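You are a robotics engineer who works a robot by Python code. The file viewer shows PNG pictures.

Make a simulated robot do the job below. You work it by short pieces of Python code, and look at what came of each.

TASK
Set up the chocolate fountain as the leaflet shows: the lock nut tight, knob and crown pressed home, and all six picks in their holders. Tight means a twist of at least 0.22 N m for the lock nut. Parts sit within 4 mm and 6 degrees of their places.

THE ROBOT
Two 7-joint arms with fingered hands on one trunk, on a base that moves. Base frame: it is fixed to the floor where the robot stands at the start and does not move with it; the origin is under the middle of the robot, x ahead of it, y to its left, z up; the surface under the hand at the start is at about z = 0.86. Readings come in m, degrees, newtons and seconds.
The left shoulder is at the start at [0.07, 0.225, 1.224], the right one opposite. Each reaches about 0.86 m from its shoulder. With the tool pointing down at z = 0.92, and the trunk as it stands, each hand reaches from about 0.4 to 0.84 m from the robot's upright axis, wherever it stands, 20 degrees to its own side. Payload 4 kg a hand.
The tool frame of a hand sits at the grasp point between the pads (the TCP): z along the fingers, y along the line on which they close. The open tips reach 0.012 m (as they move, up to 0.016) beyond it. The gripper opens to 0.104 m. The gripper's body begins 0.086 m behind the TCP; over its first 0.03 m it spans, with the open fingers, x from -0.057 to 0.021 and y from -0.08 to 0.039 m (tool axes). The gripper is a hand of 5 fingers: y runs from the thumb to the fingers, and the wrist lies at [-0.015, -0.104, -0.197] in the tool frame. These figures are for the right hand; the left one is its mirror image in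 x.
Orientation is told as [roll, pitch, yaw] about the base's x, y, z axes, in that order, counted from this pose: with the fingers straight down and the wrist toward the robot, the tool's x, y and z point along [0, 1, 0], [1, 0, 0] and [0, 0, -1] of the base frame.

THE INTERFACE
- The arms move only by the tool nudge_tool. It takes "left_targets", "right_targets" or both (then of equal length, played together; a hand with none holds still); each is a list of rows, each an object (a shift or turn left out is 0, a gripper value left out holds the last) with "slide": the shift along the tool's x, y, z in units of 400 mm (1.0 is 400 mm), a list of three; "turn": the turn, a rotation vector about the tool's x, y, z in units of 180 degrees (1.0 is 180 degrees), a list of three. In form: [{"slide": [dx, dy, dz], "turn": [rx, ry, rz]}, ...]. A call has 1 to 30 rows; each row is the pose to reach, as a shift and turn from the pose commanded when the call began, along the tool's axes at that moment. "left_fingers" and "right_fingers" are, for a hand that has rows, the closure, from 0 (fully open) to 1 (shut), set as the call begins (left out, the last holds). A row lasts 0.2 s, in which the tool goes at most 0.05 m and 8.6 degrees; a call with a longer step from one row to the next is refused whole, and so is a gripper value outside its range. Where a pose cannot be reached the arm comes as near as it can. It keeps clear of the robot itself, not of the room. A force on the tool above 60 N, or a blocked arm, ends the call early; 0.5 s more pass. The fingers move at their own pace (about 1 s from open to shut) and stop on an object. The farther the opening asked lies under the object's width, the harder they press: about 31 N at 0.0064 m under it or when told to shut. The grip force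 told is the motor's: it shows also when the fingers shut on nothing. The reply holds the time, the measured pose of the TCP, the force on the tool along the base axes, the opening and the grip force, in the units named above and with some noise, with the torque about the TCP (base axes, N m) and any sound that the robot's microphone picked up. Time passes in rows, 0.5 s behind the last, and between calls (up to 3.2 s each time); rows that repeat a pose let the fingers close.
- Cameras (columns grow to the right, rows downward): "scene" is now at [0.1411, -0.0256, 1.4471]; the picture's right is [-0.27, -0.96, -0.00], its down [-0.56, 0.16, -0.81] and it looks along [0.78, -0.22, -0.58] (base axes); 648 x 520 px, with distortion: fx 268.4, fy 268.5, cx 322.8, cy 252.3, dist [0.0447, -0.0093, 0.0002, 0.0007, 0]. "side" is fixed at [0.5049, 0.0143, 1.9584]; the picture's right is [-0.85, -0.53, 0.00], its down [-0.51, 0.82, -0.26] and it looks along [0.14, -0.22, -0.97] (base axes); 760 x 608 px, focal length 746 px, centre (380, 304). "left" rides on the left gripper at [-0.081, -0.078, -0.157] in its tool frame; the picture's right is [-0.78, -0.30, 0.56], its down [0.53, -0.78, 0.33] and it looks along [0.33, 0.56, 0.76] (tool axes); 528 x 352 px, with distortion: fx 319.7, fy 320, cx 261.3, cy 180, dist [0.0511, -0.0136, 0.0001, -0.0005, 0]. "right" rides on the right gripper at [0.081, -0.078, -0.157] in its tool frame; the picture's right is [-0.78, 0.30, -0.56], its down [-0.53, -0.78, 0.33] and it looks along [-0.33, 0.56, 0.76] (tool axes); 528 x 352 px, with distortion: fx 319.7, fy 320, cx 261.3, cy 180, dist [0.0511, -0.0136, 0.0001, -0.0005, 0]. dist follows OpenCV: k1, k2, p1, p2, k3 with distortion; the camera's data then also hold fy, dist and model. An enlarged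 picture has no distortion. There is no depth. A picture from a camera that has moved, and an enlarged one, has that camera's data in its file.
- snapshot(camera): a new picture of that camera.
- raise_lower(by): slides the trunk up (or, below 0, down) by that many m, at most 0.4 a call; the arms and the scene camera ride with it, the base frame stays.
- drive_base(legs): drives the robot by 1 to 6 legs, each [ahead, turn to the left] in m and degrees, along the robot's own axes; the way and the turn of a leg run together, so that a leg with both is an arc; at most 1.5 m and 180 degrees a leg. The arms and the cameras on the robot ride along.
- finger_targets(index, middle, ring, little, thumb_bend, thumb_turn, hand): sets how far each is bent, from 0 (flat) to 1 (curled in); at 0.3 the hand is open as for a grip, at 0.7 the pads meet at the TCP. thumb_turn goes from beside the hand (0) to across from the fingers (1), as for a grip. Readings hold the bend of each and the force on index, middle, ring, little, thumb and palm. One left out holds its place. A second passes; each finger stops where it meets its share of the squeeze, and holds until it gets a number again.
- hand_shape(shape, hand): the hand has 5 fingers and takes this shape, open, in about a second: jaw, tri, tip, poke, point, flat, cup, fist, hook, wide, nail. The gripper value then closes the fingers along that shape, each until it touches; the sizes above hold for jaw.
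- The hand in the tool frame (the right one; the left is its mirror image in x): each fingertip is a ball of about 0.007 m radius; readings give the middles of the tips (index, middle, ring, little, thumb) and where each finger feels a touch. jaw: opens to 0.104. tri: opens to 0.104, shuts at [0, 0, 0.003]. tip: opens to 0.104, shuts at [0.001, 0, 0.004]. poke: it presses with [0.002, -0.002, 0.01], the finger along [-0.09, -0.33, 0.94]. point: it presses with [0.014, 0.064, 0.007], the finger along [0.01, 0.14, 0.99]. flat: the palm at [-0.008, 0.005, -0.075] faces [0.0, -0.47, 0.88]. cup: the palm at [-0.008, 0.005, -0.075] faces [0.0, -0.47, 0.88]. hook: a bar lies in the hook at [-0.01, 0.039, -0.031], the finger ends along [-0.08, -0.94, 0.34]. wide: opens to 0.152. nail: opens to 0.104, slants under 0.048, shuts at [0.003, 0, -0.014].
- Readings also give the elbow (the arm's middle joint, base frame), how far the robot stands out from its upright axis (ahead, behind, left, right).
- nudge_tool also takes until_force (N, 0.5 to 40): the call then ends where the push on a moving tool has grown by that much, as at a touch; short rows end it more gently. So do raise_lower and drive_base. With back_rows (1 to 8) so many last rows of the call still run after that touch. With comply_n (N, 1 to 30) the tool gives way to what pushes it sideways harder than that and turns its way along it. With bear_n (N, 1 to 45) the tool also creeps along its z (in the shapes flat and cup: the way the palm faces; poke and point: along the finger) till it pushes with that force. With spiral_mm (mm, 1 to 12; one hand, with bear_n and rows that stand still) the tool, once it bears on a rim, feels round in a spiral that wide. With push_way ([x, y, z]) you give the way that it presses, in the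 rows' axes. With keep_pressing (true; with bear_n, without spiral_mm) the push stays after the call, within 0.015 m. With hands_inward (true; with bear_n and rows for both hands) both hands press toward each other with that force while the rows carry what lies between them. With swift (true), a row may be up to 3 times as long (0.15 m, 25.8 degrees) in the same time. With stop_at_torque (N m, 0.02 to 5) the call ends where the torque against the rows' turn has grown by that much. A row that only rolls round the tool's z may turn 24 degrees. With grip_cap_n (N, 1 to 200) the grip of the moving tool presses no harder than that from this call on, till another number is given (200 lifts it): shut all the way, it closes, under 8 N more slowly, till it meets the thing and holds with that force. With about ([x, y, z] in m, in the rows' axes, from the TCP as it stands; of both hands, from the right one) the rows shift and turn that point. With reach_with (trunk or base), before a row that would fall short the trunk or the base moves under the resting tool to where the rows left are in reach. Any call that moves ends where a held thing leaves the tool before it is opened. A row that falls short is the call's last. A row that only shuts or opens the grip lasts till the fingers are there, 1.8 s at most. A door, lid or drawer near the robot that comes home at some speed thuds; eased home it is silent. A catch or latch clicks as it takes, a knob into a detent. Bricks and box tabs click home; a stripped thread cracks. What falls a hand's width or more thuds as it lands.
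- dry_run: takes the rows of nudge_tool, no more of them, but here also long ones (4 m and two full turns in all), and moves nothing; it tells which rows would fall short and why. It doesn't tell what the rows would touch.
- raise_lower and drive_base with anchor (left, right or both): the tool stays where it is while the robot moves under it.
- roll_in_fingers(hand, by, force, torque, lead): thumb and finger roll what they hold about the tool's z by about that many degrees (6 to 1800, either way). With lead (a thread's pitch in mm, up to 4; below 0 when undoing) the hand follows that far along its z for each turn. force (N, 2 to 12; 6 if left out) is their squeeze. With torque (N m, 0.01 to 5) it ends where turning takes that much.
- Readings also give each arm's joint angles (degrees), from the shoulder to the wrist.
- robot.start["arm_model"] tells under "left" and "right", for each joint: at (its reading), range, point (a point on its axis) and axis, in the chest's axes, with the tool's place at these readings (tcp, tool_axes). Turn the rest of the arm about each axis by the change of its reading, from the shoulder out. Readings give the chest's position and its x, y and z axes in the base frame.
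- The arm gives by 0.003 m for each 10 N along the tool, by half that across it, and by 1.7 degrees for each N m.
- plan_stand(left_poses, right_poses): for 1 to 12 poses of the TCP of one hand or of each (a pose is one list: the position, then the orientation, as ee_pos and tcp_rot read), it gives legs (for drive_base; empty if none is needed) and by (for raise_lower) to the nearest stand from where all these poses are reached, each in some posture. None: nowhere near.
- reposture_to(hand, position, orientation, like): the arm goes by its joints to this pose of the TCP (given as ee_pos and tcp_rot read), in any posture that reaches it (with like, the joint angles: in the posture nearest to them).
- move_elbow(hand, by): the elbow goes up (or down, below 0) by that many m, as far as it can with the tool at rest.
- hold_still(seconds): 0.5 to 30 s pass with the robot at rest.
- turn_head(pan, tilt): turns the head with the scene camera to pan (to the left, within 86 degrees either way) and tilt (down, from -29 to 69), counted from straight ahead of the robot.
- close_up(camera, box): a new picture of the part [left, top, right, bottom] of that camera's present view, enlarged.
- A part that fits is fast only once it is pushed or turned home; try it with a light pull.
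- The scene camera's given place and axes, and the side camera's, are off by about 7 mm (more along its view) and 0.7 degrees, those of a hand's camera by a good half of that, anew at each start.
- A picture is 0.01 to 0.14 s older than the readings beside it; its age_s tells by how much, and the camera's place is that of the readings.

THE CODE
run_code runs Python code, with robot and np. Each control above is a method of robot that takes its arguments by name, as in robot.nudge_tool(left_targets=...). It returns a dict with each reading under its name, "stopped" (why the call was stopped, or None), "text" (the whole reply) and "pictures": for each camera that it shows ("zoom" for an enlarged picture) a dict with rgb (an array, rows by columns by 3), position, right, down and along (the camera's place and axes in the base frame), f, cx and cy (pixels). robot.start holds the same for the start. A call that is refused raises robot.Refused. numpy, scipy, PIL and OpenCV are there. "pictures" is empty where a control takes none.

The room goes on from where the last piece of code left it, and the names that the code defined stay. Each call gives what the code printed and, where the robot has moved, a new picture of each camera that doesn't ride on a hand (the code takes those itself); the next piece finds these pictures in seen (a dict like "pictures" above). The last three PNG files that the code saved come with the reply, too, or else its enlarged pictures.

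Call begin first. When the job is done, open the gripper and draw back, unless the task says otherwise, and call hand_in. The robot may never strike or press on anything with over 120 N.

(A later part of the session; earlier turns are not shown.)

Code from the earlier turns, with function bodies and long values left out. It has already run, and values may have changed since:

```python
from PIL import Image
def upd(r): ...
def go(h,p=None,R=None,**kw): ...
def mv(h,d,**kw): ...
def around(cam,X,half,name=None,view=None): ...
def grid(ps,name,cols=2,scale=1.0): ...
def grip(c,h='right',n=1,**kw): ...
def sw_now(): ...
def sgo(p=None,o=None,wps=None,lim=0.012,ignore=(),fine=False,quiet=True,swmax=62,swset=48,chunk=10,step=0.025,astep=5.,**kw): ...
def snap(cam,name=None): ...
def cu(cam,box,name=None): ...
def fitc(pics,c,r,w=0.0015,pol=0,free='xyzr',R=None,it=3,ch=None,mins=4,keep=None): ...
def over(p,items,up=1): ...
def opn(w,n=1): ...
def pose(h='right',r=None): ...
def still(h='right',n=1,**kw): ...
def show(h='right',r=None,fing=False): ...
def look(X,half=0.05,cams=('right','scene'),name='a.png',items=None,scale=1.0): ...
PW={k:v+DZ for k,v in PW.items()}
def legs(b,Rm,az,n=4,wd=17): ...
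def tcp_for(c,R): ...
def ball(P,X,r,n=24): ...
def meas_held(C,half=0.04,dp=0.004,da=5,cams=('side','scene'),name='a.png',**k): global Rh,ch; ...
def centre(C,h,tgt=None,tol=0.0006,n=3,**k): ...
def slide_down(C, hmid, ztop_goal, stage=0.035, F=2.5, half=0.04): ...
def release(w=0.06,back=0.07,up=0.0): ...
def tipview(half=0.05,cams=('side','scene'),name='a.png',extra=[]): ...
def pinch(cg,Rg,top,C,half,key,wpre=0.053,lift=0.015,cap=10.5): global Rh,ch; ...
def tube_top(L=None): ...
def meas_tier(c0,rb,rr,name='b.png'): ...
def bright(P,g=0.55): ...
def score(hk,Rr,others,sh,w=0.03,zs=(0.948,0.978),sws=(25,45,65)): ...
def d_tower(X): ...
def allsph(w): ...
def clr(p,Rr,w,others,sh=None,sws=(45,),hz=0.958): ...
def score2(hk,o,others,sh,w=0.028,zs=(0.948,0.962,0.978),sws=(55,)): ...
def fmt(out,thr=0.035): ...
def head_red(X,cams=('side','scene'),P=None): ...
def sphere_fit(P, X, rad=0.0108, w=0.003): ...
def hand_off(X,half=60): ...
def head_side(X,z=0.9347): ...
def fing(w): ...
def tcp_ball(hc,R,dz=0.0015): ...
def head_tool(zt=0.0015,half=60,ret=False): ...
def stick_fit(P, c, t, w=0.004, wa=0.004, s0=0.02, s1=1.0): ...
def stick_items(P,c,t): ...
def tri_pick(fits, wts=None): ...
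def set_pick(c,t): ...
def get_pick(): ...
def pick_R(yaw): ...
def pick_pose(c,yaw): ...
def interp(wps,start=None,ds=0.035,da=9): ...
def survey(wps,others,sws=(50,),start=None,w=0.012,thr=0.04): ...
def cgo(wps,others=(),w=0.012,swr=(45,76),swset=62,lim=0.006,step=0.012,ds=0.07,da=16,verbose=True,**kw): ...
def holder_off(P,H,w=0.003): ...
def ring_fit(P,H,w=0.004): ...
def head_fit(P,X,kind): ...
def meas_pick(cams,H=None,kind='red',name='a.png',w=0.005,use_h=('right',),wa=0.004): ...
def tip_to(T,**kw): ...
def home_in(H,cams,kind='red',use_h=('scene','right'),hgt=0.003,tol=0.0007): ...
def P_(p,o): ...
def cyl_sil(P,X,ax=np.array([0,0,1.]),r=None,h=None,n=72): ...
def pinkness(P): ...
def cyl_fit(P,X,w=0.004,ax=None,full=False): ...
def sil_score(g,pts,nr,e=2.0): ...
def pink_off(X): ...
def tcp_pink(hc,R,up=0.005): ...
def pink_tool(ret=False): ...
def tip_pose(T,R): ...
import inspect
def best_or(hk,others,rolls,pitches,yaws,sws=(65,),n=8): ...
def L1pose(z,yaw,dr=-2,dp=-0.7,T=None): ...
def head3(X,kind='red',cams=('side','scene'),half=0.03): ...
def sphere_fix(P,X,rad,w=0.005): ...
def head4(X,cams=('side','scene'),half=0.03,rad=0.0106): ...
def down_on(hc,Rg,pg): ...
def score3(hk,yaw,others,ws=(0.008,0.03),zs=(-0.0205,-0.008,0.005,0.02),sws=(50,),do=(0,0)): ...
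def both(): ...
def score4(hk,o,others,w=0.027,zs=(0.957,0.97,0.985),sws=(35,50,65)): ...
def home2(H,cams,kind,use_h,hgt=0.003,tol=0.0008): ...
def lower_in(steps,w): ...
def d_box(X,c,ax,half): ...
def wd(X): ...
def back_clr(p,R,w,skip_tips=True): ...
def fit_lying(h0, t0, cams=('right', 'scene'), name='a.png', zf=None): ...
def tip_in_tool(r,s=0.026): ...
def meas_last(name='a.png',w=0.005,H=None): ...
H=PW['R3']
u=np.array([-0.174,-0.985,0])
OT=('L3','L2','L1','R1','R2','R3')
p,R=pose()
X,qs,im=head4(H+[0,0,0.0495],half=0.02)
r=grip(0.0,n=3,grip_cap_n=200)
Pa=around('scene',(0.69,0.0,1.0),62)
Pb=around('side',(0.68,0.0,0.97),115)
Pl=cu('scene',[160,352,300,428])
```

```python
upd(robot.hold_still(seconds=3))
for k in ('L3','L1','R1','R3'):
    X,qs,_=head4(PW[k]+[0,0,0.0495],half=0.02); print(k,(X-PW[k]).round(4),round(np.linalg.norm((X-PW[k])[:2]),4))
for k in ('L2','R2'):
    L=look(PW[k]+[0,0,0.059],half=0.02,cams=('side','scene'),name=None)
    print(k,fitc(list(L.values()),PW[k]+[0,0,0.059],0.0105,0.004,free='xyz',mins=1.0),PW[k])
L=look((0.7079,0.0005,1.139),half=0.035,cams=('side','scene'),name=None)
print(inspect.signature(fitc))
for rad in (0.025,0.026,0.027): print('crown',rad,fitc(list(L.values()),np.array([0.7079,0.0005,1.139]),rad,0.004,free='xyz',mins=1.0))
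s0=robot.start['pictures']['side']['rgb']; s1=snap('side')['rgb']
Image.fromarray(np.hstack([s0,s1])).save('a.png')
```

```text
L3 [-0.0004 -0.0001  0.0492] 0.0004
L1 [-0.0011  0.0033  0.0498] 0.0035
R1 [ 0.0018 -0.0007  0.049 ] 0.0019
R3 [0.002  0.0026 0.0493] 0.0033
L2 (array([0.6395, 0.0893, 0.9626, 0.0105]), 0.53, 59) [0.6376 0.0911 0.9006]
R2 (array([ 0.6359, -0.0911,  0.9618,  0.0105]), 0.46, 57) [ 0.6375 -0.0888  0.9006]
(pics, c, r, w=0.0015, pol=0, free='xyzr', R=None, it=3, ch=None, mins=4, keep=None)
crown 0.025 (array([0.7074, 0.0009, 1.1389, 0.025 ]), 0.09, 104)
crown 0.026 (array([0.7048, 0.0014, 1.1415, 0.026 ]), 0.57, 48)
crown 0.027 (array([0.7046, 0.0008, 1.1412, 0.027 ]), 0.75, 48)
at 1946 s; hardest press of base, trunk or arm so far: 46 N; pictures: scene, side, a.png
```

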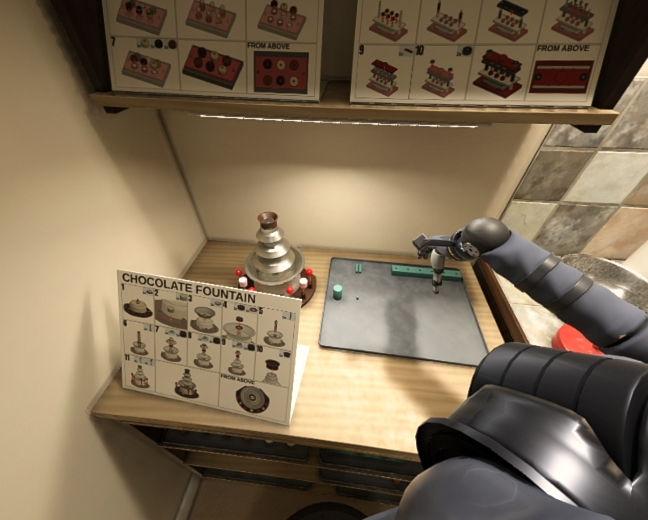

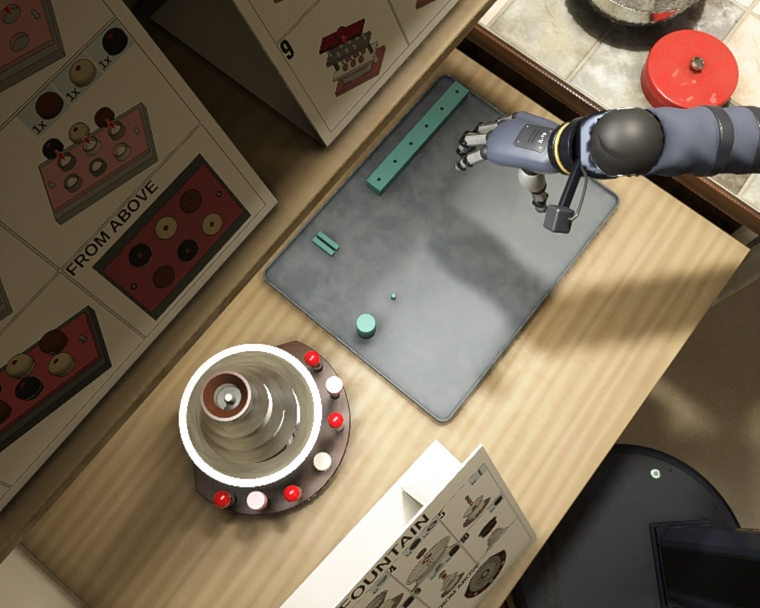

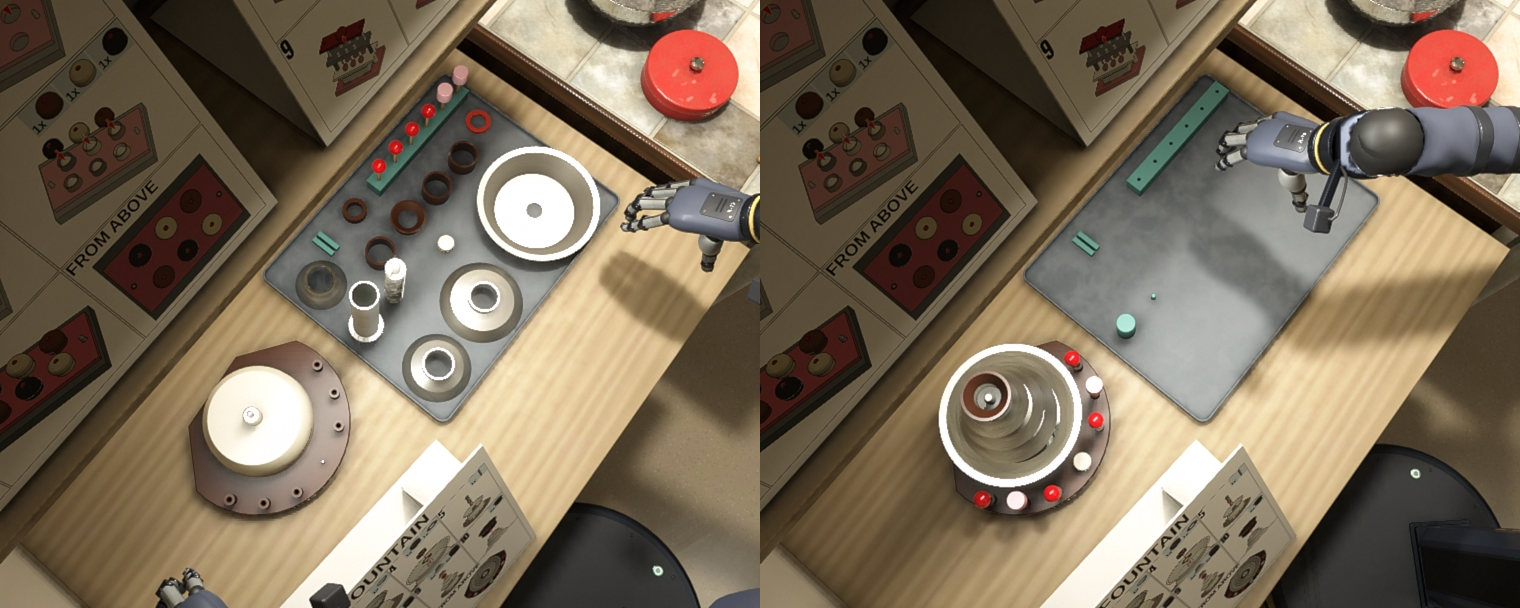

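Request:
hand_in()

```text
Handed in.
```

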